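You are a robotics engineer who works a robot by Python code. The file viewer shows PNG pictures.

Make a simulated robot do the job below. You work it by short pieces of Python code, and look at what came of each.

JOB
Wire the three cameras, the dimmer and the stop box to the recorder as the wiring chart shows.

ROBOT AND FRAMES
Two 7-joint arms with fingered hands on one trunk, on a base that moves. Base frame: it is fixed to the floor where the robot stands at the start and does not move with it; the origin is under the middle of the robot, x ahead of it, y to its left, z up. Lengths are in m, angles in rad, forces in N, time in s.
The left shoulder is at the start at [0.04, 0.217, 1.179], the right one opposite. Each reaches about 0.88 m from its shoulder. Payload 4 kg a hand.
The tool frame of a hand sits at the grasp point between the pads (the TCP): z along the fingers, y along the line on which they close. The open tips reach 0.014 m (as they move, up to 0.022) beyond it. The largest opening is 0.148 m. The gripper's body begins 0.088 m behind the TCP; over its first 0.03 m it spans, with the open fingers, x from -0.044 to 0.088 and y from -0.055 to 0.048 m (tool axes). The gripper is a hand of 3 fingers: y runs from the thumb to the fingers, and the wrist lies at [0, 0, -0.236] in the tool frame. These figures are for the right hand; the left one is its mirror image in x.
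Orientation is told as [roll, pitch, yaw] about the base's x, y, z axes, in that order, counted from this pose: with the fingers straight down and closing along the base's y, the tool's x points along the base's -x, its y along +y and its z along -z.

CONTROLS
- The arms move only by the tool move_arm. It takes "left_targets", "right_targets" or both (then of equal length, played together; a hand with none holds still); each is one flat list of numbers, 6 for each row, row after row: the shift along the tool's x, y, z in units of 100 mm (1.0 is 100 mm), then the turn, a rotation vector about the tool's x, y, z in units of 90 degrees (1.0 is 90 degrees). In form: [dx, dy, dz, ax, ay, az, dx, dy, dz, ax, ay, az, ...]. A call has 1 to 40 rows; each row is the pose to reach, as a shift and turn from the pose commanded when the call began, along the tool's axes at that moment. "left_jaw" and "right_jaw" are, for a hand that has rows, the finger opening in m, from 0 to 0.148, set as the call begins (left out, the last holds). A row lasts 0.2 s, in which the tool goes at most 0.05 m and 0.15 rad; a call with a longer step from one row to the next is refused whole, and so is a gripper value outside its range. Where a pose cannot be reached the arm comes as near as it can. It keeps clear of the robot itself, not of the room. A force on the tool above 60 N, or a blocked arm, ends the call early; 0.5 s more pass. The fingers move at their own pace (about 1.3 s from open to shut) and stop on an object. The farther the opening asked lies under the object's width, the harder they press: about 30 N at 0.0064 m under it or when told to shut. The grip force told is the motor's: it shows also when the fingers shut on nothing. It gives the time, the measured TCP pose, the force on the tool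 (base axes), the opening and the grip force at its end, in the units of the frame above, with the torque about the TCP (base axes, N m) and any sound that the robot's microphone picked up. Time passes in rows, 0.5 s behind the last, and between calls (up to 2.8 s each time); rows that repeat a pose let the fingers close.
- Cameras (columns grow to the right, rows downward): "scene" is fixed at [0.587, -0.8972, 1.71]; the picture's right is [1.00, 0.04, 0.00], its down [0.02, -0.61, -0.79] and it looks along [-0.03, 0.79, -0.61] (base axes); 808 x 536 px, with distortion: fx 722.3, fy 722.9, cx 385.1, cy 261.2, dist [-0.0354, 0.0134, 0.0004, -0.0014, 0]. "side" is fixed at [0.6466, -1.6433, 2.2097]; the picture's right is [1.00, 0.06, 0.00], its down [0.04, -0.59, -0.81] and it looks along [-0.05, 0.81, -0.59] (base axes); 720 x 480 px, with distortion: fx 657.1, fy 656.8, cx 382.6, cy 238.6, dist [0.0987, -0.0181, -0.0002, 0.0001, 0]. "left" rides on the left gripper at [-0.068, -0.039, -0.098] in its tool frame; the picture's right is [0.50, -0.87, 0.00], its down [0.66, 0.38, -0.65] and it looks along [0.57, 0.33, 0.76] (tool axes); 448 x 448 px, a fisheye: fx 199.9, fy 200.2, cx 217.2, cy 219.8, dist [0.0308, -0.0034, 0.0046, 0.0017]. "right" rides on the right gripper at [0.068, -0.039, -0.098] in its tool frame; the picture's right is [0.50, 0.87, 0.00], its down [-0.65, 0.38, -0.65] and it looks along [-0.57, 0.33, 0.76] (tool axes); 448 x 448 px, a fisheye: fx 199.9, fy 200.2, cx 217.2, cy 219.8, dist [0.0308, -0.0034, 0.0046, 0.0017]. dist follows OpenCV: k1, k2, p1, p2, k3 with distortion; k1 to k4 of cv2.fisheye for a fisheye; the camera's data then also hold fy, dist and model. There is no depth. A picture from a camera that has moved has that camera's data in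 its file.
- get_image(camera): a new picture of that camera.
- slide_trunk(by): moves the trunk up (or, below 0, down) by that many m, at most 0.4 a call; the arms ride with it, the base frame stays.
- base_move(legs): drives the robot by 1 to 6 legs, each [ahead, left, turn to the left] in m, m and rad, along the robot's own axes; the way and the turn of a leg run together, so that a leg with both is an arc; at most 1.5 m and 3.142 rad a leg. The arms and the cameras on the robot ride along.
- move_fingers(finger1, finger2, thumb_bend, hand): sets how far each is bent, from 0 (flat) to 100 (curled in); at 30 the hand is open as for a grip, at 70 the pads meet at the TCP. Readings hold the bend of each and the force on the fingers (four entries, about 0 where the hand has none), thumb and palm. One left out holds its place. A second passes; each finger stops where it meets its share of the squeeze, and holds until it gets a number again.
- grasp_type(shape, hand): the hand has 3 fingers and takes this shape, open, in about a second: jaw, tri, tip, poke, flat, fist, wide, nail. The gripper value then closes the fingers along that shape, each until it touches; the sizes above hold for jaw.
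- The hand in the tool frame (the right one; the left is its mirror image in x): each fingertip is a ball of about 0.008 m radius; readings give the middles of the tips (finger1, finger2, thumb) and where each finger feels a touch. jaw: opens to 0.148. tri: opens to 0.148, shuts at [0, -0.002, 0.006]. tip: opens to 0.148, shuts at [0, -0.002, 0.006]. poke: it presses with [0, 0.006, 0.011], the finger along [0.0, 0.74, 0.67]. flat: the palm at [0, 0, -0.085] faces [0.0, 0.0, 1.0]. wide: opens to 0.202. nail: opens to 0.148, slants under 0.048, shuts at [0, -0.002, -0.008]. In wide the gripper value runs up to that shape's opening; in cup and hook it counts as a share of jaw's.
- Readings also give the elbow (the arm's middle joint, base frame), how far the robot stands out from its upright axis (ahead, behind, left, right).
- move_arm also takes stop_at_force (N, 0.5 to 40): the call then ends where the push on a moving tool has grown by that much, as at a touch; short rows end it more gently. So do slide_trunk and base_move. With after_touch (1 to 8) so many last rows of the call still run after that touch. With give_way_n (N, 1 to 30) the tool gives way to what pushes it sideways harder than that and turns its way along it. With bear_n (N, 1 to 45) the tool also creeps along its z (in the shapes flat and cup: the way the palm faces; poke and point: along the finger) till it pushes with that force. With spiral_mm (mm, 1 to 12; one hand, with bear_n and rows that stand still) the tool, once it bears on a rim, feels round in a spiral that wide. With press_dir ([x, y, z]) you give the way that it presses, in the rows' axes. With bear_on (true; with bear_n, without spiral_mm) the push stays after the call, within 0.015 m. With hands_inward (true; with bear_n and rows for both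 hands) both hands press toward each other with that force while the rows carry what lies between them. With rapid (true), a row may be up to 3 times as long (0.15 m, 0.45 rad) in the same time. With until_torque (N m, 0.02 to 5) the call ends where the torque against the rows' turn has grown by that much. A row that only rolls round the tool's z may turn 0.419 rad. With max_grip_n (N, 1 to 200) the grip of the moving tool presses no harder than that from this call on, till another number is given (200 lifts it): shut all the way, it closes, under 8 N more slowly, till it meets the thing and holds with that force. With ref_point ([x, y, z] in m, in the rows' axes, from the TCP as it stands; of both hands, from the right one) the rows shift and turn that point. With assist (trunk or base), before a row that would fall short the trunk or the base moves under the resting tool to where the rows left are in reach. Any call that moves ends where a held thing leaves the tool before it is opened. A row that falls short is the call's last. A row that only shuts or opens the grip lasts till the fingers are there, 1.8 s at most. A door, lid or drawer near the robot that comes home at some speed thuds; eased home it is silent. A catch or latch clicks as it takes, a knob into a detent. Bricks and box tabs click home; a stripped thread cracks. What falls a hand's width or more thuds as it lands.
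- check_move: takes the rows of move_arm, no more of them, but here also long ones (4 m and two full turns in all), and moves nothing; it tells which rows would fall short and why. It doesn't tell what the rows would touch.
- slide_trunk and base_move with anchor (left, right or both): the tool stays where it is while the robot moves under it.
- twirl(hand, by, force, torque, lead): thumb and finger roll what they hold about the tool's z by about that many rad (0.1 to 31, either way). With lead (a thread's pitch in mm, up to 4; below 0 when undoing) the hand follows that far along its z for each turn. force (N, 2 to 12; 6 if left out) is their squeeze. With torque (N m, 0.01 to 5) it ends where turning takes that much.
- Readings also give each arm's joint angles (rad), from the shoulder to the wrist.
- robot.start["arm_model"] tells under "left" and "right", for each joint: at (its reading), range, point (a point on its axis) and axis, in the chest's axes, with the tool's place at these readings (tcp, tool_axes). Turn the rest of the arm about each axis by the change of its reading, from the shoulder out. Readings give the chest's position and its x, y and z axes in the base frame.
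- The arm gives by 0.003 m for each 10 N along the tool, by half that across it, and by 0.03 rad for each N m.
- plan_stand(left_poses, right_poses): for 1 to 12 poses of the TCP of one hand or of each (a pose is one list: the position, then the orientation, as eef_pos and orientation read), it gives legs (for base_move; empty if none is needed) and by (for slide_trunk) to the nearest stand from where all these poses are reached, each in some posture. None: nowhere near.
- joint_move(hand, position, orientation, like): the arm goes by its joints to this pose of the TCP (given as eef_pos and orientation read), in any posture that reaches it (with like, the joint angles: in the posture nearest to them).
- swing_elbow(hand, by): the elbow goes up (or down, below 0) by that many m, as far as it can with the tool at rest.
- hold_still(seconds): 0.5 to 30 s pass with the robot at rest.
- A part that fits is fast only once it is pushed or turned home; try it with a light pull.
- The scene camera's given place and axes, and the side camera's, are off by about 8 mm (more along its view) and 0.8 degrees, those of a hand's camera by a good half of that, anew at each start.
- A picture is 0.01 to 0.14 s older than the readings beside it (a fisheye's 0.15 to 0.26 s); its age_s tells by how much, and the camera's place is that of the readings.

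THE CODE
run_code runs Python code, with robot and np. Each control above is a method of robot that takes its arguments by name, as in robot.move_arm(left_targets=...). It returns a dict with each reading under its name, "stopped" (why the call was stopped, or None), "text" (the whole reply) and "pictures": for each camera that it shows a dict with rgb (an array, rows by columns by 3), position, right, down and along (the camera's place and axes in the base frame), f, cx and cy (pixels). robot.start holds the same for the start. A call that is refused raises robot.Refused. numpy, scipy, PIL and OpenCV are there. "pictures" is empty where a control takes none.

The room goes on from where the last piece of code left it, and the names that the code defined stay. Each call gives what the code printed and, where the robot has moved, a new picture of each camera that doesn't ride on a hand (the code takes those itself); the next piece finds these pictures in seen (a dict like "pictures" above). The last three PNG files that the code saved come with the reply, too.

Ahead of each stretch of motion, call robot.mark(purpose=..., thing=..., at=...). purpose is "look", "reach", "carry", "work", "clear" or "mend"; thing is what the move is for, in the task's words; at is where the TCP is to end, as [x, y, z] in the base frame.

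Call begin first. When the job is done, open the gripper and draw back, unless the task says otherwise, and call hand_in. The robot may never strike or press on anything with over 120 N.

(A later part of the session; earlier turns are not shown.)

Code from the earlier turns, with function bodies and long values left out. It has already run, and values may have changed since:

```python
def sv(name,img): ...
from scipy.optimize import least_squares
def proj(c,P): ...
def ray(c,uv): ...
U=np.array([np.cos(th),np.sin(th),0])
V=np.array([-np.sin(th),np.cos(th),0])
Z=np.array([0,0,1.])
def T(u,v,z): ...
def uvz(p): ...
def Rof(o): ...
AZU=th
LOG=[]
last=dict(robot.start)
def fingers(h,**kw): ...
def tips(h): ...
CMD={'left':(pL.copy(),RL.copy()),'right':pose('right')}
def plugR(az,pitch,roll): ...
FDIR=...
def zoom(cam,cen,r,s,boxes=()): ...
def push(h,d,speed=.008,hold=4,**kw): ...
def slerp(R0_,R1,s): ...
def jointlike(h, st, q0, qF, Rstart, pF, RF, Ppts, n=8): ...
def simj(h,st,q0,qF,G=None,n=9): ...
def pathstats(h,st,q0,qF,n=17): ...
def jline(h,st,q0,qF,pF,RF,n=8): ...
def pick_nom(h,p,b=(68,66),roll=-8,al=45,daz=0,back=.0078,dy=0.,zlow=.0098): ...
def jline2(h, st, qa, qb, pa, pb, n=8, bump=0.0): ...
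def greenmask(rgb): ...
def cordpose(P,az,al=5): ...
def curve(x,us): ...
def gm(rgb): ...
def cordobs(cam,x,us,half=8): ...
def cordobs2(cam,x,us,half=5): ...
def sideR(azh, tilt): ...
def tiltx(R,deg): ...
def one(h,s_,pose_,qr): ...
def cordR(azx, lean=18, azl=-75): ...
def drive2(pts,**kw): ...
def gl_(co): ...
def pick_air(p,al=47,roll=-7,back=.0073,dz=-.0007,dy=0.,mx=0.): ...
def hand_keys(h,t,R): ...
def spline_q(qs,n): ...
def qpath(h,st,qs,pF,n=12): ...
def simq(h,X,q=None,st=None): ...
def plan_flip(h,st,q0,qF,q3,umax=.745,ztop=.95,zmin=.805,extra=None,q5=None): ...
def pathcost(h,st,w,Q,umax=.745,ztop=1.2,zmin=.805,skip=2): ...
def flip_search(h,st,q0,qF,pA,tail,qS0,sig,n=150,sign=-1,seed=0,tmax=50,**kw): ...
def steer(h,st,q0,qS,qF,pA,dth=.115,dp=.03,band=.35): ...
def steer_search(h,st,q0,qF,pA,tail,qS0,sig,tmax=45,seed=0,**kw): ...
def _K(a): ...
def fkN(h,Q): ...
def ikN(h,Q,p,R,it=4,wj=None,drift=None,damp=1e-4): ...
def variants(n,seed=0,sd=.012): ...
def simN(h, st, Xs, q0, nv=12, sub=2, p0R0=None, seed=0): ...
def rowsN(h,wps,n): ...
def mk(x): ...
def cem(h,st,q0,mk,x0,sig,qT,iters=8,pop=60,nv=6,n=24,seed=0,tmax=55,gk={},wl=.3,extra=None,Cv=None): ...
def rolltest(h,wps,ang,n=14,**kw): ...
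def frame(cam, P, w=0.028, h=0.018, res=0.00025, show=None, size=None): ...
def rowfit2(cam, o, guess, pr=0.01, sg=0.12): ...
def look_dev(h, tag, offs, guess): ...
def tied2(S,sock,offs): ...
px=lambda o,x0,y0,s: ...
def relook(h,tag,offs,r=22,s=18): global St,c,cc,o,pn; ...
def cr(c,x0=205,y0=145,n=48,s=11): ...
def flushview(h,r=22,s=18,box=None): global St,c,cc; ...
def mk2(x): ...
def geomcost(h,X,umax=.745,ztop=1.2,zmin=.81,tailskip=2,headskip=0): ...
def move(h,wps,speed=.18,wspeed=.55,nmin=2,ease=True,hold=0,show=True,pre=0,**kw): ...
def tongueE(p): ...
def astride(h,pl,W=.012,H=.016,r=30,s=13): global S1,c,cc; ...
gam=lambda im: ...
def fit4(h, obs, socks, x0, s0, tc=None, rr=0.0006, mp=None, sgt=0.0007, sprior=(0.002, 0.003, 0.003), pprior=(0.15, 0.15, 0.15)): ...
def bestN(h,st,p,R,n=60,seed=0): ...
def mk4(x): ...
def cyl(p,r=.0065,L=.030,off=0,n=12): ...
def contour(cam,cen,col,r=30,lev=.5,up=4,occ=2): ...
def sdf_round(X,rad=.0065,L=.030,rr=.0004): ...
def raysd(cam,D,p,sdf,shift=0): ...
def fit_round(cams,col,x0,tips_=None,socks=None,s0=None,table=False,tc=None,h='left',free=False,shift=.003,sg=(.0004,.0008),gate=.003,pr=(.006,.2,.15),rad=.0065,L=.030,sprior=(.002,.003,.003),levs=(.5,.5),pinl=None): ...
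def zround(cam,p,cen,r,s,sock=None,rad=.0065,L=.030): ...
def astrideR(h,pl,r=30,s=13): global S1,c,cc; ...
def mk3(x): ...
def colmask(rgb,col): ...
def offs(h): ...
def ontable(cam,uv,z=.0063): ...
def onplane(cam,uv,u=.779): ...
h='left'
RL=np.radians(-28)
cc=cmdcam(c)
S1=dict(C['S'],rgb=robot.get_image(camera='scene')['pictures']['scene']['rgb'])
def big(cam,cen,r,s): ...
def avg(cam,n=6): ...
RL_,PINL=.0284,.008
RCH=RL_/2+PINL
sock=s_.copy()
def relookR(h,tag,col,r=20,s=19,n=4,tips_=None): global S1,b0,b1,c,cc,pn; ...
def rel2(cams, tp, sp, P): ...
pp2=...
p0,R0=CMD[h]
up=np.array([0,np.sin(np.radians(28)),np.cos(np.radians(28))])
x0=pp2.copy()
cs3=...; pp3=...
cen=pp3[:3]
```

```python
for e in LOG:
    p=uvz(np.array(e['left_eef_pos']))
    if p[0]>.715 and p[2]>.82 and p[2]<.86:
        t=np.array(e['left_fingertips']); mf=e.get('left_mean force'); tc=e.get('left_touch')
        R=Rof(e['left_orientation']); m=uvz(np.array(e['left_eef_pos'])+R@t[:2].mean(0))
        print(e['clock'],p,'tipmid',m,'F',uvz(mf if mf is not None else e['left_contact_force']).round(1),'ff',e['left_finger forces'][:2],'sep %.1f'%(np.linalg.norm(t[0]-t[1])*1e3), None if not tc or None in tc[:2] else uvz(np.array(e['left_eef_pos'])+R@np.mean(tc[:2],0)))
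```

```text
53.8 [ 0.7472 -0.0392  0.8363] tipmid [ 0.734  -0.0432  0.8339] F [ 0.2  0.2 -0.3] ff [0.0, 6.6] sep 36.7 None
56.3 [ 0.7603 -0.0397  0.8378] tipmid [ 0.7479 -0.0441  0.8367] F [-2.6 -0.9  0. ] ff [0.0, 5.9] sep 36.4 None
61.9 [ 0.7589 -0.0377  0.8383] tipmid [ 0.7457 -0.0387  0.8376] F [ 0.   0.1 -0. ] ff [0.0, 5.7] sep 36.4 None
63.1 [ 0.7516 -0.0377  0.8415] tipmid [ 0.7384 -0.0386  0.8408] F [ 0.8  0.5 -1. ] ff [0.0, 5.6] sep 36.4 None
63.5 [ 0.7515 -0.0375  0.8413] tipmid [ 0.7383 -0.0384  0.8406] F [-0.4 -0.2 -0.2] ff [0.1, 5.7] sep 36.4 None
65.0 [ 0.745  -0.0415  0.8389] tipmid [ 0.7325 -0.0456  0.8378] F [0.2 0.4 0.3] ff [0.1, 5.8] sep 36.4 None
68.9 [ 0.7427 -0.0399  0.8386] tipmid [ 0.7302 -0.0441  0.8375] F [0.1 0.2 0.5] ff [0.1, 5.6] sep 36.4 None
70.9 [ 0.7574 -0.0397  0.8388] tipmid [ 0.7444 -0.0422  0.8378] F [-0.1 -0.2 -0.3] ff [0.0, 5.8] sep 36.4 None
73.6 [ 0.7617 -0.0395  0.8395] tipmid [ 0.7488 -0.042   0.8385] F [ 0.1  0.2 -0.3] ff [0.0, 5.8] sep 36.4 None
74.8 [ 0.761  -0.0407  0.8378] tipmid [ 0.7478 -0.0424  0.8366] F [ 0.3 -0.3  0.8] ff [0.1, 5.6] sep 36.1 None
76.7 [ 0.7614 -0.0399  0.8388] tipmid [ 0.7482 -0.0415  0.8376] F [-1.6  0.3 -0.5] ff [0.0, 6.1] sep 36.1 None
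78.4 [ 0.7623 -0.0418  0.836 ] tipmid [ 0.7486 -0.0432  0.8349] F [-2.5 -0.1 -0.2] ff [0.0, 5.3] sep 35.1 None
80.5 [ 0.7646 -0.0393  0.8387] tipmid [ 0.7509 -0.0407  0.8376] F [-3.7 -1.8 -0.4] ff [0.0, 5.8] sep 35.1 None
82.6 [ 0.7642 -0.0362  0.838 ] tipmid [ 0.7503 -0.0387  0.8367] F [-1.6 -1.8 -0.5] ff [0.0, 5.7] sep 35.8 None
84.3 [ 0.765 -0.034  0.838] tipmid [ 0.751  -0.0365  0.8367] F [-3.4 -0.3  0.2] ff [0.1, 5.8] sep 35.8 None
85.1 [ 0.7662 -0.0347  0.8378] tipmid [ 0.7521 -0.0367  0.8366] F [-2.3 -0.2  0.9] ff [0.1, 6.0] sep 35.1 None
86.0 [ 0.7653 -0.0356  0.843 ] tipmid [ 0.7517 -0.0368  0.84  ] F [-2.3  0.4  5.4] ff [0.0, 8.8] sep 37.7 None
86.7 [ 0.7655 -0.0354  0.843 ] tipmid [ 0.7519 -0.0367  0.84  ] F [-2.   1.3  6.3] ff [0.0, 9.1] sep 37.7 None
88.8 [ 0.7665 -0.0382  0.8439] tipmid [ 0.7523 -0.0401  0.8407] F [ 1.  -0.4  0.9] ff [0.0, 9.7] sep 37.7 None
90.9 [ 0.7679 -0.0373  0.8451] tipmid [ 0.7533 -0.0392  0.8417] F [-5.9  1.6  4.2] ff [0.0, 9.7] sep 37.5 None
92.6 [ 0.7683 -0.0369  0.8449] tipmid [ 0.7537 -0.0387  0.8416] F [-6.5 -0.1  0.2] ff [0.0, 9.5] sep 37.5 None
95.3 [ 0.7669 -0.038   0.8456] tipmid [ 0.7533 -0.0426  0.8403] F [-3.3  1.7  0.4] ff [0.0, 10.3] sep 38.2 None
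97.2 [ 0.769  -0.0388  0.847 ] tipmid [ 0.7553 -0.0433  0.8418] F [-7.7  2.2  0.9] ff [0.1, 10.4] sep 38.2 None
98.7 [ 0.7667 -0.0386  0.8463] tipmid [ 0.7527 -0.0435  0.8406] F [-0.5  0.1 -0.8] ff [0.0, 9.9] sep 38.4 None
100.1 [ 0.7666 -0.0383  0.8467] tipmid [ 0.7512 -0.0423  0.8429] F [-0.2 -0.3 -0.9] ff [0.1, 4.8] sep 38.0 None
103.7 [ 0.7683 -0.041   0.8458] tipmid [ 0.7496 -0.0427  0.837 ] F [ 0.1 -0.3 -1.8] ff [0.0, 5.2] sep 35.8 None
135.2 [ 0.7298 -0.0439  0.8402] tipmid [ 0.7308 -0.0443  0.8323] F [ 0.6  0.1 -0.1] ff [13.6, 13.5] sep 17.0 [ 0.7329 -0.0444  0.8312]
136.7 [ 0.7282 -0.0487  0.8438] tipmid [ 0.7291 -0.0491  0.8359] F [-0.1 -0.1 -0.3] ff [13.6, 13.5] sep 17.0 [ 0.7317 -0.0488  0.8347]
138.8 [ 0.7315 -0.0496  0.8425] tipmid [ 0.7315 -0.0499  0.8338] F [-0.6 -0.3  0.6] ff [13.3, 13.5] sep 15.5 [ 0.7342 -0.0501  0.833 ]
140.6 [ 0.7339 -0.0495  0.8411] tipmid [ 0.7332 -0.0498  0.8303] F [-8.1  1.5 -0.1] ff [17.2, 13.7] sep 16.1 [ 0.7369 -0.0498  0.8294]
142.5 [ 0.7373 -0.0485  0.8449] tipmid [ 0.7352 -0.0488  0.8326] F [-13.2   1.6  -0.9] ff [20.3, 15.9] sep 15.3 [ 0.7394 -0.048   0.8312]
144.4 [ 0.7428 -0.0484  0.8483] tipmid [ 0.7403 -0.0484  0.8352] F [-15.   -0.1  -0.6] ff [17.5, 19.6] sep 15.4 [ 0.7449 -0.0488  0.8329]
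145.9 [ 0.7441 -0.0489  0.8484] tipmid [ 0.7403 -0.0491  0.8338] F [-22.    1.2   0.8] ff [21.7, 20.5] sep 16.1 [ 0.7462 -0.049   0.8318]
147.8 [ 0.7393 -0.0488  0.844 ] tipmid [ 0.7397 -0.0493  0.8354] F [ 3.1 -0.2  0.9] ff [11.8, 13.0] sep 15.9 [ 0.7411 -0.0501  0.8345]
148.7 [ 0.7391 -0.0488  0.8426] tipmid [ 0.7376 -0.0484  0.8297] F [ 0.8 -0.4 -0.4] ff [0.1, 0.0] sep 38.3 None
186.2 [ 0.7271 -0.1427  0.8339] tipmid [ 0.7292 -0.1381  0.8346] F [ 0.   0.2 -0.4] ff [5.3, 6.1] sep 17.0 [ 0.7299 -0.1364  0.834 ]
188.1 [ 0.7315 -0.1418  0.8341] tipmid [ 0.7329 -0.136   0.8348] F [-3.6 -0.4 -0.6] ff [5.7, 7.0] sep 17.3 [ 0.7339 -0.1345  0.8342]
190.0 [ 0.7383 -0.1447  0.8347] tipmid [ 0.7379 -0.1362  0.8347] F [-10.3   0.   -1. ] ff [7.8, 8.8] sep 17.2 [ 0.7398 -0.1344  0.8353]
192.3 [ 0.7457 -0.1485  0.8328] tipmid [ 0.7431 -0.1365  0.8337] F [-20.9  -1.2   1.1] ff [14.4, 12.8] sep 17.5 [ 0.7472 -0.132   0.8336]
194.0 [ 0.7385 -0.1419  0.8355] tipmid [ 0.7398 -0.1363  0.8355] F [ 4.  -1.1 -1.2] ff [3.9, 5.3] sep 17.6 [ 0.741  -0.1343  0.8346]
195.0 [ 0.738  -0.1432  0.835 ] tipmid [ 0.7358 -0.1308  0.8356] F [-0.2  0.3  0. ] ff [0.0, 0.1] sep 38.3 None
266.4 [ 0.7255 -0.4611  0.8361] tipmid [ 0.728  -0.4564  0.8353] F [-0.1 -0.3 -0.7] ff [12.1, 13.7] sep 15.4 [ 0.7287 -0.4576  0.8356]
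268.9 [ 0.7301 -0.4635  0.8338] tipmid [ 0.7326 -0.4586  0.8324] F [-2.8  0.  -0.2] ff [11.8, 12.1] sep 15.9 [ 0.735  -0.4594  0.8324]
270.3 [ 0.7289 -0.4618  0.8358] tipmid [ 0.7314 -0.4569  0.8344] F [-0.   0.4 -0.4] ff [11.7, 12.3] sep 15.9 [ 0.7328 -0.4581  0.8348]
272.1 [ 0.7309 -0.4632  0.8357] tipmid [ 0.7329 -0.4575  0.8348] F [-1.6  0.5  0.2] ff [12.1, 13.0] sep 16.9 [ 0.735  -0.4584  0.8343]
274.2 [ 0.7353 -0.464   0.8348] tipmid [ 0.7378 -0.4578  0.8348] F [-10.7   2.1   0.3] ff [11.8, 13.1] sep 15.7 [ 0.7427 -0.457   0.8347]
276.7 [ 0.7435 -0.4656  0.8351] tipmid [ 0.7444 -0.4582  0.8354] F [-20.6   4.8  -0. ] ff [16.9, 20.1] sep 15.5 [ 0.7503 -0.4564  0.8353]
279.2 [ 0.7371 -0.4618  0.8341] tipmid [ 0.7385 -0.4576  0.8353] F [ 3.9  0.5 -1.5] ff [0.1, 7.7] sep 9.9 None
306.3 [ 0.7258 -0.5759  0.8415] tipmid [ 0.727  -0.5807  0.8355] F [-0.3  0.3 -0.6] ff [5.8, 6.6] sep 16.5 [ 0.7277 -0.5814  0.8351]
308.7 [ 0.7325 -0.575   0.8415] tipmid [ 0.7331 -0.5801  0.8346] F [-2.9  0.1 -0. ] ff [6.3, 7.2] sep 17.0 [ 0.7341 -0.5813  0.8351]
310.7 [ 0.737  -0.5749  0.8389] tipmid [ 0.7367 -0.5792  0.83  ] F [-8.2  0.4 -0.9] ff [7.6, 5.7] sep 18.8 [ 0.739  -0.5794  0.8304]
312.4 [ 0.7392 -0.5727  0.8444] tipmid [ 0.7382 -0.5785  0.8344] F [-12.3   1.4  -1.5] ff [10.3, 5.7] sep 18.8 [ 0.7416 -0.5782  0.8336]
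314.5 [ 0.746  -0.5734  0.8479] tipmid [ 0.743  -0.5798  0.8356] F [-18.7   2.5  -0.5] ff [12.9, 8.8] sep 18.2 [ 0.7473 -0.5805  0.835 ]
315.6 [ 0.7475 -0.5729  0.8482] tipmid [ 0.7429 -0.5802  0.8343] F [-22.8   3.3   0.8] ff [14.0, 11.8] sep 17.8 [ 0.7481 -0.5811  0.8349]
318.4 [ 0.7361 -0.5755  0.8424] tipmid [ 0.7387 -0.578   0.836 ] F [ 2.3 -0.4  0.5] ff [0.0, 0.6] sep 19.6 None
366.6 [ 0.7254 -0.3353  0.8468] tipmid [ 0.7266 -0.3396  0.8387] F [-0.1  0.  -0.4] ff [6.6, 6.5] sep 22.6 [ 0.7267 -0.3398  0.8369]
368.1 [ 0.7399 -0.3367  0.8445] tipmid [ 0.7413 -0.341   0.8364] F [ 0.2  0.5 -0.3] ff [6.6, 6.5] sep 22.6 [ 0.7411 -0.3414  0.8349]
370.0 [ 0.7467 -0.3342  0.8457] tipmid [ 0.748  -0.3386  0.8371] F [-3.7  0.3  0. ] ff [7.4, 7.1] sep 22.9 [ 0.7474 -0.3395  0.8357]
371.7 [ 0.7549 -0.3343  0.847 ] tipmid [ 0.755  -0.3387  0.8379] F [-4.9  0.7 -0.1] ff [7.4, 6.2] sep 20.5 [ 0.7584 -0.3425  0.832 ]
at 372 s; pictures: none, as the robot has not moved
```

```python
rows=[]
for e in LOG:
    tc=e.get('left_touch')
    if not tc: continue
    t=np.array(e['left_fingertips'])
    for i,k in enumerate(('f1','f2','th')):
        if tc[i] is None: continue
        d=(np.array(tc[i])-t[i])*1e3; rd=FDIR['left'][k]; n=np.cross([0,0,1],rd)*(1 if k!='f2' else -1)
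        ff=e['left_finger forces'][i if i<2 else 4]
        rows.append((e['clock'],i,-d@rd,d[2],d@n,np.linalg.norm(d),ff,t[i]@rd*1e3,t[i,2]*1e3))
rows=np.array(rows)
for r_ in rows[rows[:,0]>104]: print('%.1f f%d in %.1f z %.1f lat %.1f |%.1f| F %.1f  rho %.1f tz %.1f'%tuple(r_))
```

```text
| F 13.5  rho 10.5 tz 5.6
138.8 f0 in 4.3 z 3.2 lat -1.1 |5.5| F 13.3  rho 10.2 tz 4.9
138.8 f1 in 3.6 z 2.2 lat -1.3 |4.4| F 13.5  rho 10.2 tz 5.3
140.6 f0 in 4.0 z 4.0 lat 0.2 |5.7| F 17.2  rho 11.1 tz 5.8
140.6 f1 in 3.3 z 3.0 lat -1.0 |4.5| F 13.7  rho 11.8 tz 6.1
142.5 f0 in 1.8 z 5.3 lat 0.5 |5.6| F 20.3  rho 11.8 tz 5.5
142.5 f1 in 3.2 z 3.2 lat -0.0 |4.5| F 15.9  rho 12.5 tz 6.2
144.4 f0 in 2.7 z 5.3 lat -0.7 |6.0| F 17.5  rho 12.8 tz 5.8
144.4 f1 in 2.1 z 4.8 lat 0.2 |5.2| F 19.6  rho 12.4 tz 6.3
145.9 f0 in 2.8 z 5.6 lat 0.6 |6.3| F 21.7  rho 13.8 tz 5.9
145.9 f1 in 3.1 z 6.2 lat 0.8 |7.0| F 20.5  rho 14.1 tz 6.1
147.8 f0 in 4.6 z 0.1 lat -3.5 |5.7| F 11.8  rho 9.8 tz 5.6
147.8 f1 in 4.1 z 3.3 lat -1.2 |5.4| F 13.0  rho 10.7 tz 5.2
162.5 f0 in -6.2 z 4.7 lat -4.7 |9.1| F 1.9  rho 17.5 tz 5.7
163.2 f0 in -6.2 z 4.8 lat -3.5 |8.6| F 3.7  rho 16.9 tz 5.5
164.3 f0 in 3.7 z 2.6 lat -4.9 |6.7| F 8.0  rho 12.1 tz 5.9
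164.3 f1 in 3.3 z 6.5 lat -3.3 |8.0| F 12.1  rho 3.1 tz 2.3
170.9 f1 in -18.1 z -4.7 lat -2.0 |18.8| F 0.5  rho 18.3 tz 5.7
173.3 f0 in -4.5 z 5.4 lat -4.1 |8.1| F 2.7  rho 11.2 tz 4.8
173.3 f1 in -18.9 z -5.9 lat -0.6 |19.8| F 1.0  rho 13.8 tz 5.6
174.4 f0 in 4.9 z 1.9 lat -4.0 |6.6| F 5.5  rho 9.1 tz 4.1
174.4 f1 in 3.4 z 0.2 lat -4.1 |5.3| F 6.3  rho 7.8 tz 5.0
175.8 f0 in 4.8 z 1.3 lat -2.9 |5.7| F 5.8  rho 9.1 tz 4.1
175.8 f1 in 2.9 z 0.4 lat -3.3 |4.4| F 6.2  rho 7.8 tz 5.0
177.4 f0 in 5.1 z 2.0 lat -3.8 |6.7| F 5.6  rho 9.1 tz 4.1
177.4 f1 in 3.7 z 0.6 lat -3.3 |4.9| F 6.4  rho 7.8 tz 5.0
181.4 f0 in 5.0 z 1.9 lat -4.2 |6.8| F 5.4  rho 9.1 tz 4.1
181.4 f1 in 3.7 z 1.0 lat -3.6 |5.3| F 6.1  rho 7.8 tz 5.0
184.3 f0 in 5.2 z 3.2 lat -3.4 |7.0| F 5.3  rho 9.1 tz 4.1
184.3 f1 in 2.6 z 0.2 lat -3.8 |4.7| F 6.1  rho 7.8 tz 5.0
186.2 f0 in 5.4 z 2.6 lat -3.4 |6.9| F 5.3  rho 9.1 tz 4.1
186.2 f1 in 3.7 z 0.7 lat -3.8 |5.4| F 6.1  rho 7.8 tz 5.0
188.1 f0 in 5.4 z 1.5 lat -3.8 |6.8| F 5.7  rho 10.0 tz 5.1
188.1 f1 in 4.3 z 2.0 lat -3.1 |5.7| F 7.0  rho 8.6 tz 4.4
190.0 f0 in 3.6 z 2.3 lat -1.8 |4.6| F 7.8  rho 10.6 tz 5.5
190.0 f1 in 4.2 z 3.0 lat -3.1 |6.0| F 8.8  rho 11.0 tz 4.7
192.3 f0 in 2.7 z 5.8 lat -2.5 |6.9| F 14.4  rho 13.8 tz 5.9
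192.3 f1 in 2.5 z 6.3 lat -2.3 |7.1| F 12.8  rho 12.3 tz 5.8
194.0 f0 in 5.2 z 2.2 lat -3.9 |6.9| F 3.9  rho 9.4 tz 4.6
194.0 f1 in 3.5 z 2.1 lat -2.9 |5.0| F 5.3  rho 9.4 tz 4.5
206.2 f0 in -4.6 z 5.5 lat -4.2 |8.4| F 0.6  rho 11.4 tz 5.4
207.1 f0 in -7.0 z 4.2 lat -5.5 |9.9| F 2.1  rho 9.9 tz 6.4
208.2 f0 in 5.0 z -0.6 lat -3.1 |5.9| F 8.7  rho 12.4 tz 6.7
208.2 f1 in 2.3 z 2.7 lat -2.2 |4.2| F 9.7  rho 3.7 tz 2.8
214.3 f0 in 1.0 z 8.8 lat 0.6 |8.9| F 3.2  rho 22.8 tz 6.0
214.3 f1 in 0.6 z 9.1 lat -0.1 |9.1| F 2.8  rho 22.5 tz 5.5
214.3 f2 in -2.6 z 10.9 lat 1.4 |11.3| F 3.4  rho 21.9 tz 4.7
216.0 f0 in 0.5 z 9.2 lat -0.2 |9.2| F 4.7  rho 10.4 tz 7.8
216.0 f1 in 0.8 z 8.6 lat -1.4 |8.7| F 2.2  rho 10.6 tz 8.0
216.0 f2 in -2.2 z 8.7 lat 0.1 |9.0| F 4.1  rho 8.1 tz 7.8
253.0 f0 in -6.2 z 4.7 lat -5.7 |9.6| F 2.8  rho 12.6 tz 5.7
254.1 f0 in 2.3 z 8.1 lat -5.5 |10.0| F 1.0  rho 16.9 tz 7.1
256.4 f0 in 3.5 z 1.9 lat -1.9 |4.4| F 12.7  rho 7.3 tz 4.4
256.4 f1 in 4.4 z 1.1 lat -1.4 |4.7| F 13.8  rho 9.2 tz 4.7
256.4 f2 in 4.8 z 4.9 lat -1.2 |7.0| F 1.0  rho 19.5 tz 5.7
258.0 f0 in 4.2 z 0.9 lat -2.0 |4.7| F 12.8  rho 8.0 tz 5.6
258.0 f1 in 3.0 z 1.2 lat -2.1 |3.8| F 13.9  rho 8.2 tz 4.9
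258.0 f2 in 5.3 z 3.7 lat -1.1 |6.6| F 0.9  rho 19.5 tz 5.7
262.8 f0 in 4.9 z 0.8 lat -0.7 |5.0| F 12.5  rho 8.0 tz 4.0
262.8 f1 in 4.0 z -0.4 lat -1.6 |4.4| F 13.8  rho 8.2 tz 4.9
262.8 f2 in 5.6 z 4.3 lat 0.2 |7.1| F 1.1  rho 19.5 tz 5.7
264.9 f0 in 4.5 z 0.1 lat -1.2 |4.7| F 12.0  rho 8.0 tz 4.0
264.9 f1 in 4.1 z 0.1 lat -0.7 |4.1| F 13.7  rho 8.2 tz 4.9
264.9 f2 in 4.7 z 4.6 lat -0.5 |6.6| F 1.2  rho 19.5 tz 5.7
266.4 f0 in 4.2 z 0.2 lat 0.3 |4.2| F 12.1  rho 7.7 tz 4.5
266.4 f1 in 3.8 z -0.4 lat -1.8 |4.2| F 13.7  rho 8.2 tz 4.9
266.4 f2 in 5.3 z 4.8 lat -0.5 |7.2| F 1.2  rho 19.5 tz 5.7
268.9 f0 in 4.4 z 2.5 lat -0.4 |5.0| F 11.8  rho 7.0 tz 4.5
268.9 f1 in 4.7 z 0.5 lat -0.3 |4.7| F 12.1  rho 9.6 tz 5.1
268.9 f2 in 4.5 z 4.2 lat -0.6 |6.2| F 1.9  rho 19.5 tz 5.7
270.3 f0 in 4.9 z 1.2 lat -0.7 |5.1| F 11.7  rho 7.0 tz 4.5
270.3 f1 in 5.5 z -0.2 lat -1.2 |5.7| F 12.3  rho 9.6 tz 5.1
270.3 f2 in 5.2 z 4.4 lat -0.9 |6.9| F 1.5  rho 19.5 tz 5.7
272.1 f0 in 5.7 z 2.4 lat -1.3 |6.3| F 12.1  rho 8.4 tz 3.7
272.1 f1 in 4.9 z 0.1 lat -0.4 |5.0| F 13.0  rho 9.8 tz 5.9
272.1 f2 in 5.4 z 4.7 lat -0.4 |7.2| F 0.8  rho 19.5 tz 5.7
274.2 f0 in 3.2 z 4.8 lat -0.0 |5.8| F 11.8  rho 8.6 tz 5.5
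274.2 f1 in 3.6 z 4.3 lat 0.6 |5.6| F 13.1  rho 8.9 tz 5.4
274.2 f2 in 5.9 z 3.4 lat -1.1 |6.9| F 1.1  rho 19.5 tz 5.7
276.7 f0 in 2.9 z 5.9 lat 0.0 |6.6| F 16.9  rho 9.6 tz 4.8
276.7 f1 in 3.3 z 5.8 lat 0.4 |6.7| F 20.1  rho 9.5 tz 4.9
279.2 f1 in 2.7 z 2.2 lat -1.8 |3.9| F 7.7  rho 1.8 tz 3.2
279.2 f2 in 6.0 z 2.9 lat 0.9 |6.7| F 3.9  rho 22.0 tz 7.3
291.3 f0 in 5.2 z 2.6 lat -1.3 |5.9| F 11.7  rho 7.0 tz 4.2
291.3 f1 in 3.7 z 2.3 lat -3.2 |5.4| F 12.0  rho 9.4 tz 4.8
298.5 f0 in 6.3 z 1.4 lat -1.2 |6.6| F 4.1  rho 10.3 tz 7.0
298.5 f1 in 5.1 z 1.7 lat -2.7 |6.0| F 4.9  rho 9.2 tz 6.1
299.3 f0 in 5.4 z 1.2 lat -3.2 |6.4| F 5.9  rho 10.0 tz 6.1
299.3 f1 in 5.3 z 1.3 lat -4.3 |6.9| F 6.7  rho 10.4 tz 6.1
304.0 f0 in 3.9 z 0.7 lat -2.5 |4.7| F 5.8  rho 10.0 tz 6.1
304.0 f1 in 4.7 z 1.8 lat -2.1 |5.4| F 6.6  rho 9.3 tz 5.6
306.3 f0 in 4.9 z 0.8 lat -3.1 |5.9| F 5.8  rho 10.0 tz 6.1
306.3 f1 in 4.5 z 1.3 lat -2.7 |5.5| F 6.6  rho 9.3 tz 5.6
308.7 f0 in 5.4 z 1.5 lat -3.1 |6.4| F 6.3  rho 10.8 tz 5.6
308.7 f1 in 3.6 z 0.7 lat -1.4 |3.9| F 7.2  rho 10.0 tz 6.3
310.7 f0 in 4.4 z 1.5 lat -1.5 |4.9| F 7.6  rho 13.4 tz 7.2
310.7 f1 in 4.5 z 1.7 lat 0.3 |4.9| F 5.7  rho 10.2 tz 4.8
312.4 f0 in 3.0 z 2.9 lat 0.2 |4.2| F 10.3  rho 14.5 tz 7.8
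312.4 f1 in 4.6 z 2.7 lat -0.1 |5.3| F 5.7  rho 11.0 tz 5.6
314.5 f0 in 2.4 z 3.4 lat 0.6 |4.2| F 12.9  rho 16.6 tz 7.6
314.5 f1 in 2.9 z 4.2 lat 1.6 |5.3| F 8.8  rho 11.3 tz 5.6
315.6 f0 in 4.2 z 3.3 lat 0.9 |5.4| F 14.0  rho 18.1 tz 7.9
315.6 f1 in 3.0 z 4.7 lat 2.8 |6.2| F 11.8  rho 11.7 tz 5.3
318.4 f1 in 3.9 z 2.7 lat -4.3 |6.4| F 0.6  rho 6.1 tz 5.3
331.5 f1 in 5.4 z 1.8 lat -4.4 |7.2| F 0.3  rho 11.8 tz 6.3
332.5 f0 in 3.1 z 2.2 lat -3.9 |5.4| F 6.0  rho 7.9 tz 5.6
332.5 f1 in 2.8 z 2.4 lat -4.4 |5.7| F 6.2  rho 8.2 tz 5.6
338.9 f0 in 1.7 z 8.2 lat -5.7 |10.1| F 4.7  rho 6.2 tz 4.7
338.9 f1 in 2.4 z 6.9 lat -5.3 |9.0| F 5.4  rho 10.2 tz 6.1
341.4 f0 in 1.8 z 8.4 lat -4.6 |9.8| F 4.8  rho 6.6 tz 4.0
341.4 f1 in 1.6 z 6.0 lat -5.2 |8.1| F 5.3  rho 10.1 tz 5.8
344.9 f0 in -1.0 z 7.3 lat -5.3 |9.1| F 2.5  rho 12.6 tz 5.5
344.9 f1 in 1.2 z 10.3 lat -5.4 |11.7| F 3.0  rho 13.4 tz 5.7
345.9 f0 in 4.8 z 5.7 lat -2.3 |7.8| F 3.2  rho 11.2 tz 6.9
345.9 f1 in 4.8 z 1.3 lat -4.4 |6.6| F 2.2  rho 7.3 tz 6.6
346.5 f0 in 3.3 z 6.3 lat -6.2 |9.4| F 5.5  rho 11.2 tz 6.6
346.5 f1 in 3.8 z 3.5 lat -5.3 |7.5| F 2.5  rho 5.7 tz 4.8
347.8 f0 in 3.1 z 8.0 lat -5.2 |10.0| F 8.0  rho 6.4 tz 4.7
347.8 f1 in 4.0 z 4.6 lat -3.3 |6.9| F 10.8  rho 10.5 tz 6.9
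355.1 f1 in 5.4 z 1.5 lat -3.8 |6.8| F 0.4  rho 16.1 tz 6.1
356.6 f0 in 3.5 z 2.7 lat -2.5 |5.1| F 6.2  rho 8.5 tz 6.4
356.6 f1 in 3.6 z 1.0 lat -3.2 |4.9| F 5.9  rho 15.4 tz 9.6
357.9 f0 in 2.5 z 4.0 lat -4.9 |6.8| F 8.0  rho 5.7 tz 7.4
357.9 f1 in 2.7 z 6.6 lat -5.0 |8.7| F 4.6  rho 13.4 tz 8.2
363.9 f0 in 4.6 z 1.9 lat -3.4 |6.0| F 6.1  rho 13.5 tz 7.8
363.9 f1 in 4.7 z 0.7 lat -1.6 |5.0| F 6.4  rho 12.3 tz 8.2
366.6 f0 in 3.0 z 1.7 lat -3.2 |4.7| F 6.6  rho 12.7 tz 6.7
366.6 f1 in 4.3 z 0.6 lat -3.7 |5.7| F 6.5  rho 12.9 tz 7.4
368.1 f0 in 3.2 z 1.0 lat -3.3 |4.7| F 6.6  rho 12.7 tz 6.7
368.1 f1 in 3.9 z 0.6 lat -3.6 |5.4| F 6.5  rho 12.9 tz 7.4
370.0 f0 in 4.9 z 0.5 lat -4.2 |6.5| F 7.4  rho 13.4 tz 7.3
370.0 f1 in 4.3 z 0.8 lat -4.9 |6.6| F 7.1  rho 12.9 tz 7.4
371.7 f0 in 3.1 z 6.7 lat -5.0 |8.9| F 7.4  rho 13.3 tz 7.0
371.7 f1 in 1.8 z 7.7 lat -4.7 |9.2| F 6.2  rho 12.0 tz 6.4
at 372 s; pictures: none, as the robot has not moved
```

```python
# tie the hand camera to the hole, then scan the depth of the plug along the view
hole_px=np.array([202+258/19-.5,160+505/19-.5]); d_=ray(cc,hole_px[None])[0]; dist=np.linalg.norm(sock-cc['position']); cT=dict(cc,position=sock-d_*dist)
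print('camera shift',uvz(cT['position']-cc['position'])*1e3)
P=contour(cT,pp3[:3],'red',r=45,lev=.35); D=ray(cT,P)
d0,xx=raysd(cT,D,np.r_[pp3[:3]+cT['position']-cc['position'],pp3[3:5],0],lambda X:sdf_round(X,.0063,.0284),0); sel=(np.abs(d0)<.0012)&(xx>-.023)
def mk(q):
    R=plugR(q[1],q[2],0); return np.r_[sock+q[3]*V+q[4]*Z+R[:,0]*(q[0]-RCH),q[1],q[2],0]
f=lambda q:np.r_[raysd(cT,D[sel],mk(q),lambda X:sdf_round(X,.0063,.0284),0)[0]/.001,q[3:]/.0006]
so=least_squares(f,[.0015,AZU,.1,0,0],x_scale=[.001,.05,.05,.001,.001],loss='soft_l1'); q=so.x; pq=mk(q)
print('depth %.1f az %.1f pitch %.1f'%(q[0]*1e3,np.degrees(q[1]-AZU),np.degrees(q[2])),q[3:]*1e3,'rms',np.sqrt(np.mean(so.fun**2)))
pt,Rt=CMD[h]; pt=pt+cT['position']-cc['position']; R=plugR(pq[3],pq[4],RL)
print('tips in plug',((pt+np.array(last['left_fingertips'])[:2]@Rt.T-pq[:3])@R*1e3).round(1),'touch',((pt+np.array(last['left_touch'][:2])@Rt.T-pq[:3])@R*1e3).round(1))
sv('a.png',zround(dict(cT,pts=P[sel]),pq,pq[:3],45,10,sock=sock,rad=.0063,L=RL_))
```

```text
camera shift [-1.7912 -0.9786 -0.2356]
depth 2.0 az 6.3 pitch 8.5 [ 0.0521 -0.4423] rms 0.35251668838395805
tips in plug [[ -3.9  10.    7.1]
 [ -3.9 -10.5   8.4]] touch [[-2.   4.7  0.1]
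 [-1.5 -6.7  0.3]]
crop origin 150 161 scale 10 size 900
at 372 s; pictures: a.png
```

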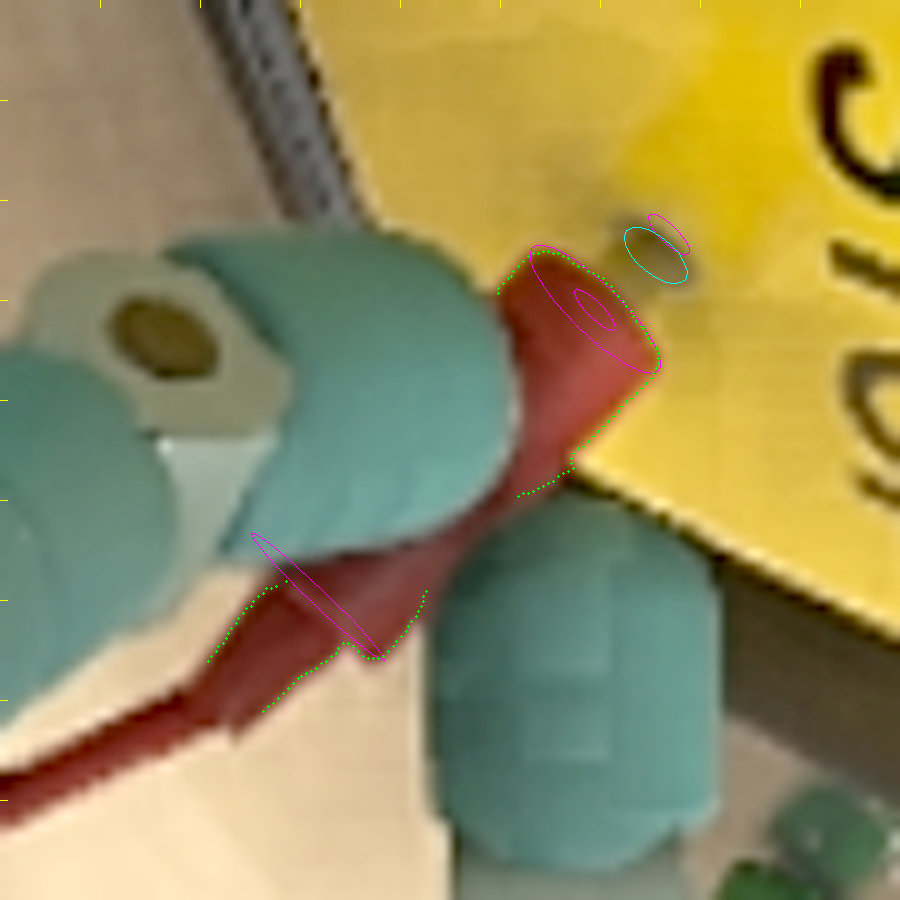

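```python
Rq=plugR(pq[3],pq[4],0); dv=Rq[:,0]*.0225; corr=np.array([0,uvz(dv)[1],uvz(dv)[2]])*1e3; print(corr)
p0,R0=CMD[h]
r=move(h,[(p0+T(*(corr+[.5,0,0])/1e3),R0),(p0+T(*(corr+[3.5,0,0])/1e3),R0)],speed=.008,ease=False,hold=3); tips(h); offs(h); print(uvz(last['left_mean force']))
relookR(h,'stop in3','red',r=32,s=12)
```

```text
[0.     2.4549 3.3074]
t 373.4 left uvz [ 0.7591 -0.3312  0.8509] F [-2.7  0.3  1.4] w 0.1112 gf 5.2 q [ 1.17 -0.08 -1.5   1.01  0.58 -1.1  -0.98]
  rows 8 err mm [-0.7  1.6  1.4] rot [ 0.002 -0.003 -0.003]
bend [67.0, 69.0, 14.0] rho [0.0134 0.0104 0.1154] z [ 0.007   0.0059 -0.0165] ff [5.5, 5.1, 0.1, 0.0, 0.1, 0.0] w 0.1112 gf 5.2 {'left_touch': [[-0.006, 0.0122, 0.0152], [0.0053, 0.0089, 0.0155], None]}
tips [[-10.7, 8.1, 7.0], [8.8, 5.5, 5.9]] touch-centre [0.6 3.8 8.9] below axis 8.8 F [-2.7  0.3  1.4]
[-3.2022  0.6872  1.17  ]
hand blob [205.9731 190.9892] [-0.    0.62 -1.45] [0.0091 0.0078]
crop origin 190 148 scale 12 size 768 
crop origin 190 148 scale 12 size 768 
crop origin 528 302 scale 12 size 768 
crop origin 528 302 scale 12 size 768 
tip-sock (commanded) [14.5  4.   5.1]
at 373 s; pictures: scene, side, a.png
```

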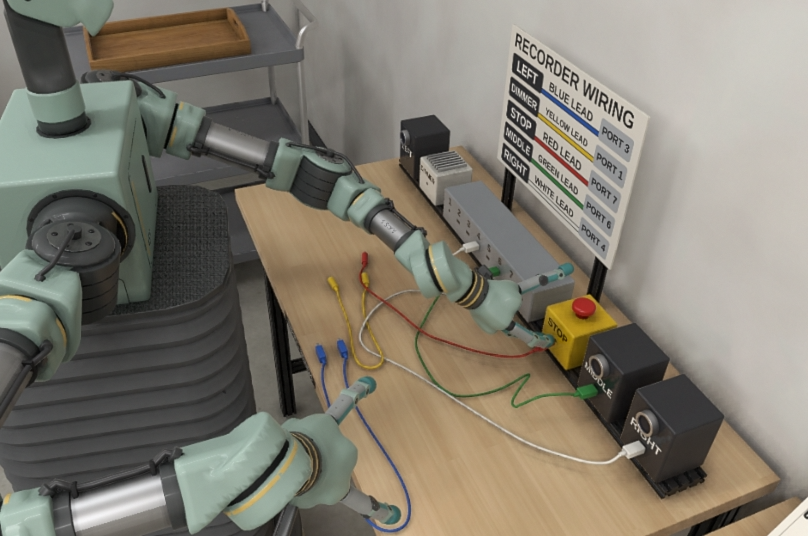

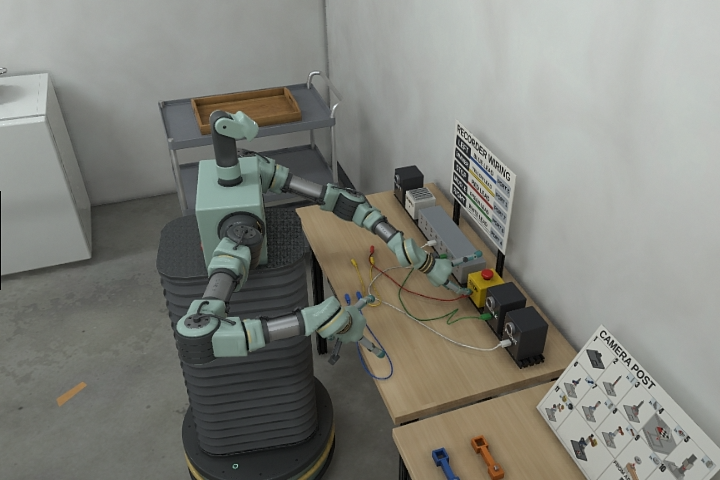

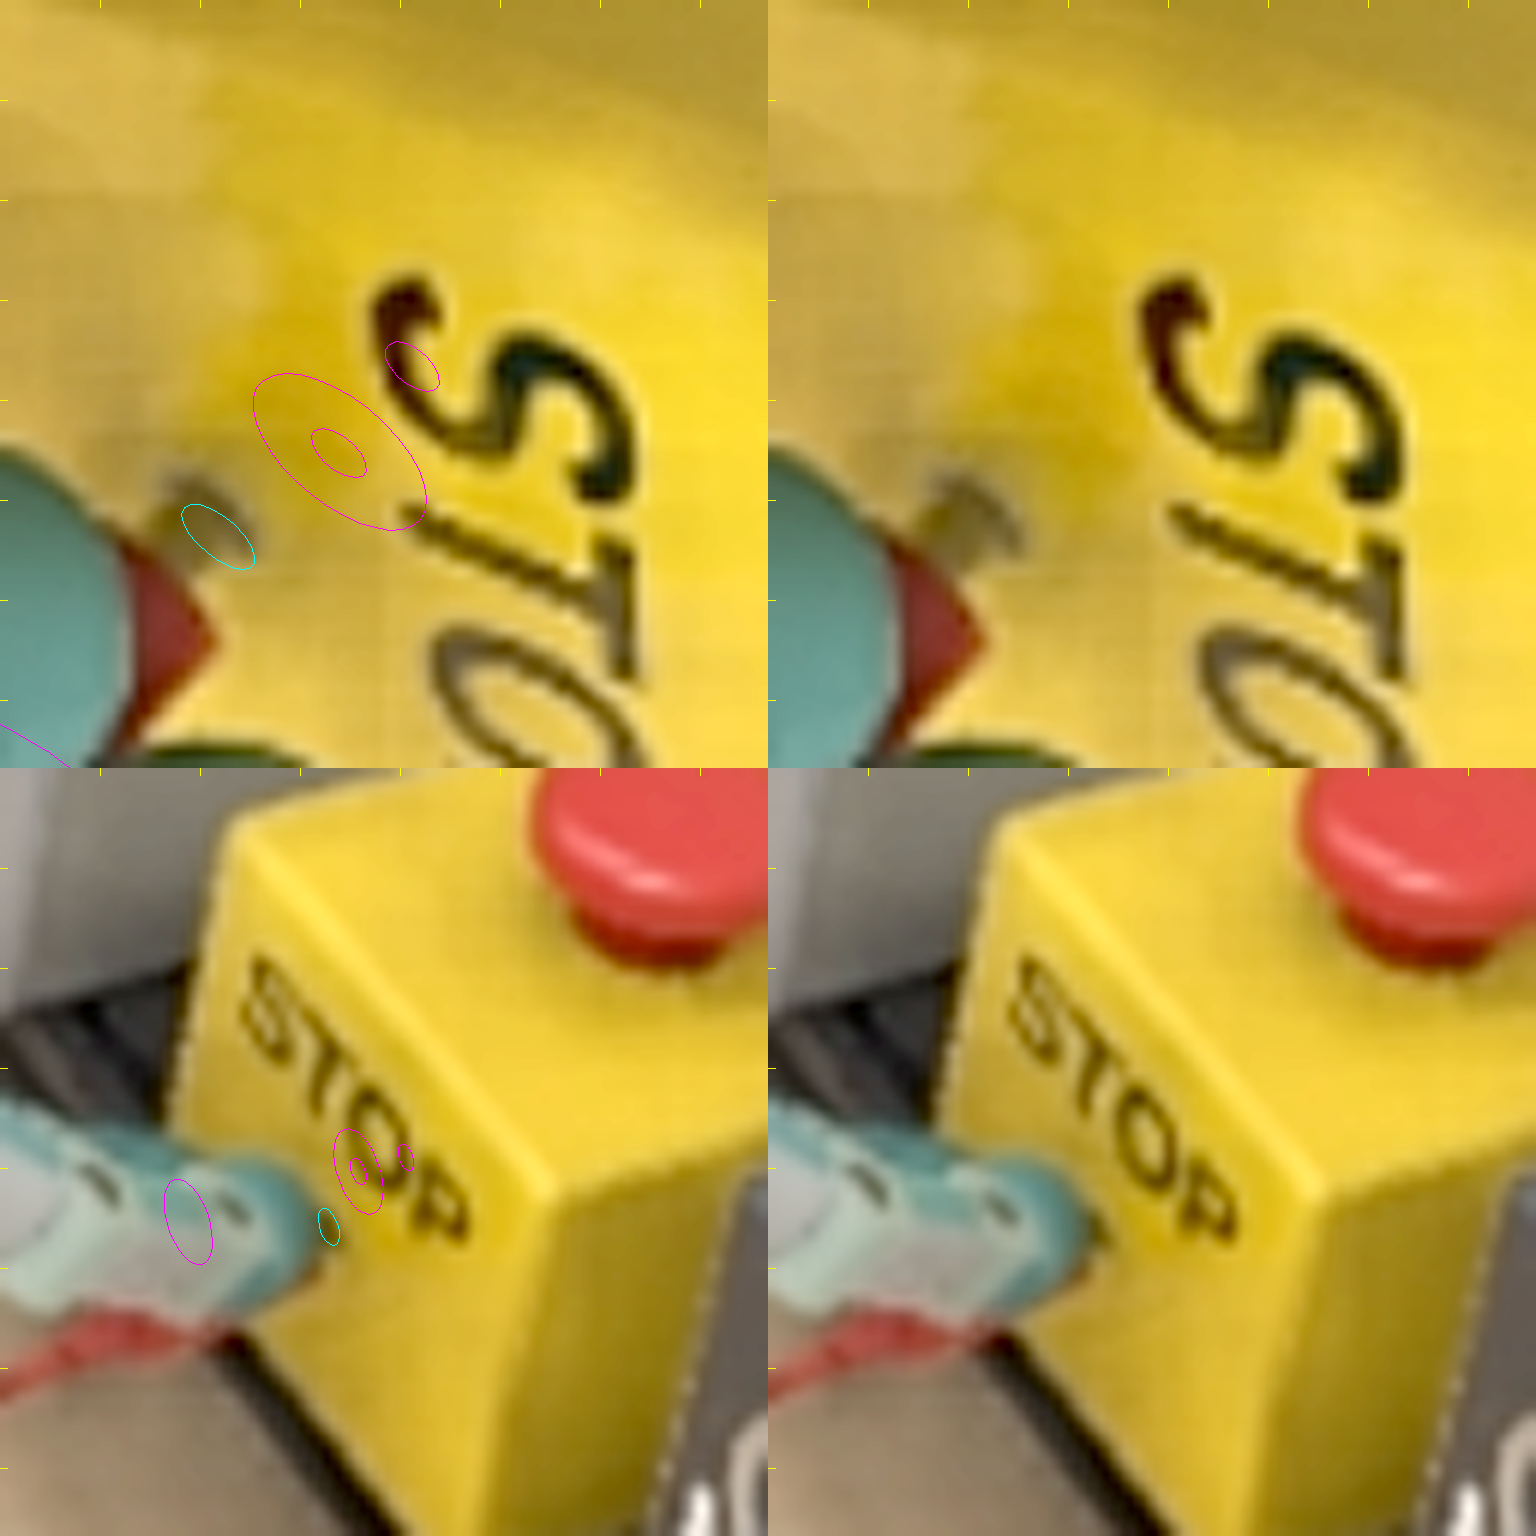

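```python
def fit_in_hole(cc,hole_px,q0,col='red',gate=.002,r=45):
    d_=ray(cc,np.array(hole_px)[None])[0]; dist=np.linalg.norm(sock-cc['position']); cT=dict(cc,position=sock-d_*dist)
    print('camera shift',(uvz(cT['position']-cc['position'])*1e3).round(1))
    P=contour(cT,mk(q0)[:3],col,r=r,lev=.35); D=ray(cT,P); q=np.array(q0)
    for g in(gate,gate*.6,gate*.45):
        d0,xx=raysd(cT,D,mk(q),lambda X:sdf_round(X,.0063,.0284),0); sel=(np.abs(d0)<g)&(xx>-.023)
        f=lambda q:np.r_[raysd(cT,D[sel],mk(q),lambda X:sdf_round(X,.0063,.0284),0)[0]/.001,q[3:]/.0006]
        so=least_squares(f,q,x_scale=[.001,.05,.05,.001,.001],loss='soft_l1'); q=so.x
    pq=mk(q); print('depth %.1f az %.1f pitch %.1f'%(q[0]*1e3,np.degrees(q[1]-AZU),np.degrees(q[2])),(q[3:]*1e3).round(1),'rms %.2f'%np.sqrt(np.mean(so.fun**2)),sel.sum())
    return q,pq,dict(cT,pts=P[sel])
q,pq,cT=fit_in_hole(cc,(190+208/12-.5,148+518/12-.5),[.002,AZU+.13,.2,0,0],gate=.003)
pt,Rt=CMD[h]; pt=pt+cT['position']-cc['position']; R=plugR(pq[3],pq[4],RL)
print('tips in plug',((pt+np.array(last['left_fingertips'])[:2]@Rt.T-pq[:3])@R*1e3).round(1),'touch',((pt+np.array(last['left_touch'][:2])@Rt.T-pq[:3])@R*1e3).round(1))
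Sx=dict(S1,cy=S1['cy']+(339.95-proj(S1,sock)[0][1]),cx=S1['cx']+(554.81-proj(S1,sock)[0][0]))
sv('a.png',np.hstack([zround(cT,pq,pq[:3],40,10,sock=sock,rad=.0063,L=RL_),zround(Sx,pq,pq[:3],25,16,sock=sock,rad=.0063,L=RL_)]))
```

```text
camera shift [-0.4 -0.8  0.9]
depth 2.4 az 10.1 pitch 8.1 [ 0.4 -0.5] rms 0.45 123
tips in plug [[ 2.3 11.  11.6]
 [ 2.2 -8.5 14.4]] touch [[ 3.6  6.   2.7]
 [ 5.5 -5.5  4.6]]
crop origin 148 170 scale 10 size 800 
crop origin 521 320 scale 16 size 800
at 373 s; pictures: a.png
```

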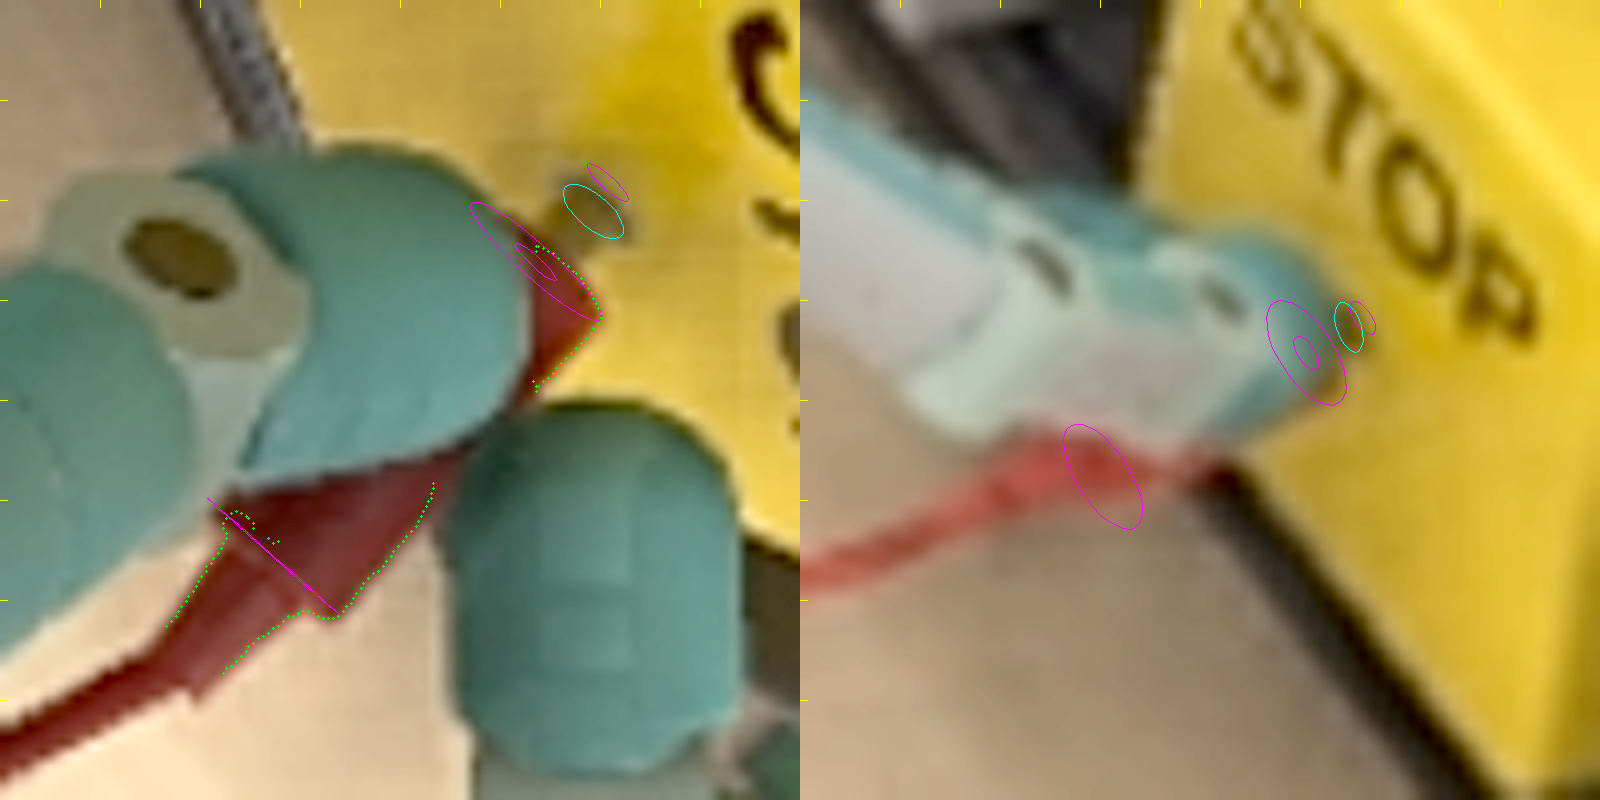

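```python
robot.mark(purpose='mend',thing='red lead plug in STOP socket: grip anew behind its shoulder',at=[float(a) for a in CMD[h][0]])
last['left_touch']=[None]*3
r=fingers(h,finger1=64,finger2=64); print([l for l in r['text'].split('\n') if 'sound' in l or 'thud' in l])
relookR(h,'stop rel','red',r=45,s=8,n=2)
```

```text
bend [64.0, 64.0, 14.0] rho [0.0192 0.0179 0.1154] z [ 0.0069  0.0047 -0.0165] ff [0.1, 0.1, 0.0, 0.0, 0.0, 0.0] w 0.1139 gf 0.0 {'left_touch': [None, None, None]}
[]
hand blob [206.661  192.0544] [-0.   -0.38 -1.03] [0.0066 0.007 ]
crop origin 177 135 scale 8 size 720 
crop origin 177 135 scale 8 size 720 
crop origin 515 289 scale 8 size 720 
crop origin 515 289 scale 8 size 720 
tip-sock (commanded) [14.5  4.   5.1]
at 374 s; pictures: scene, side, a.png
```

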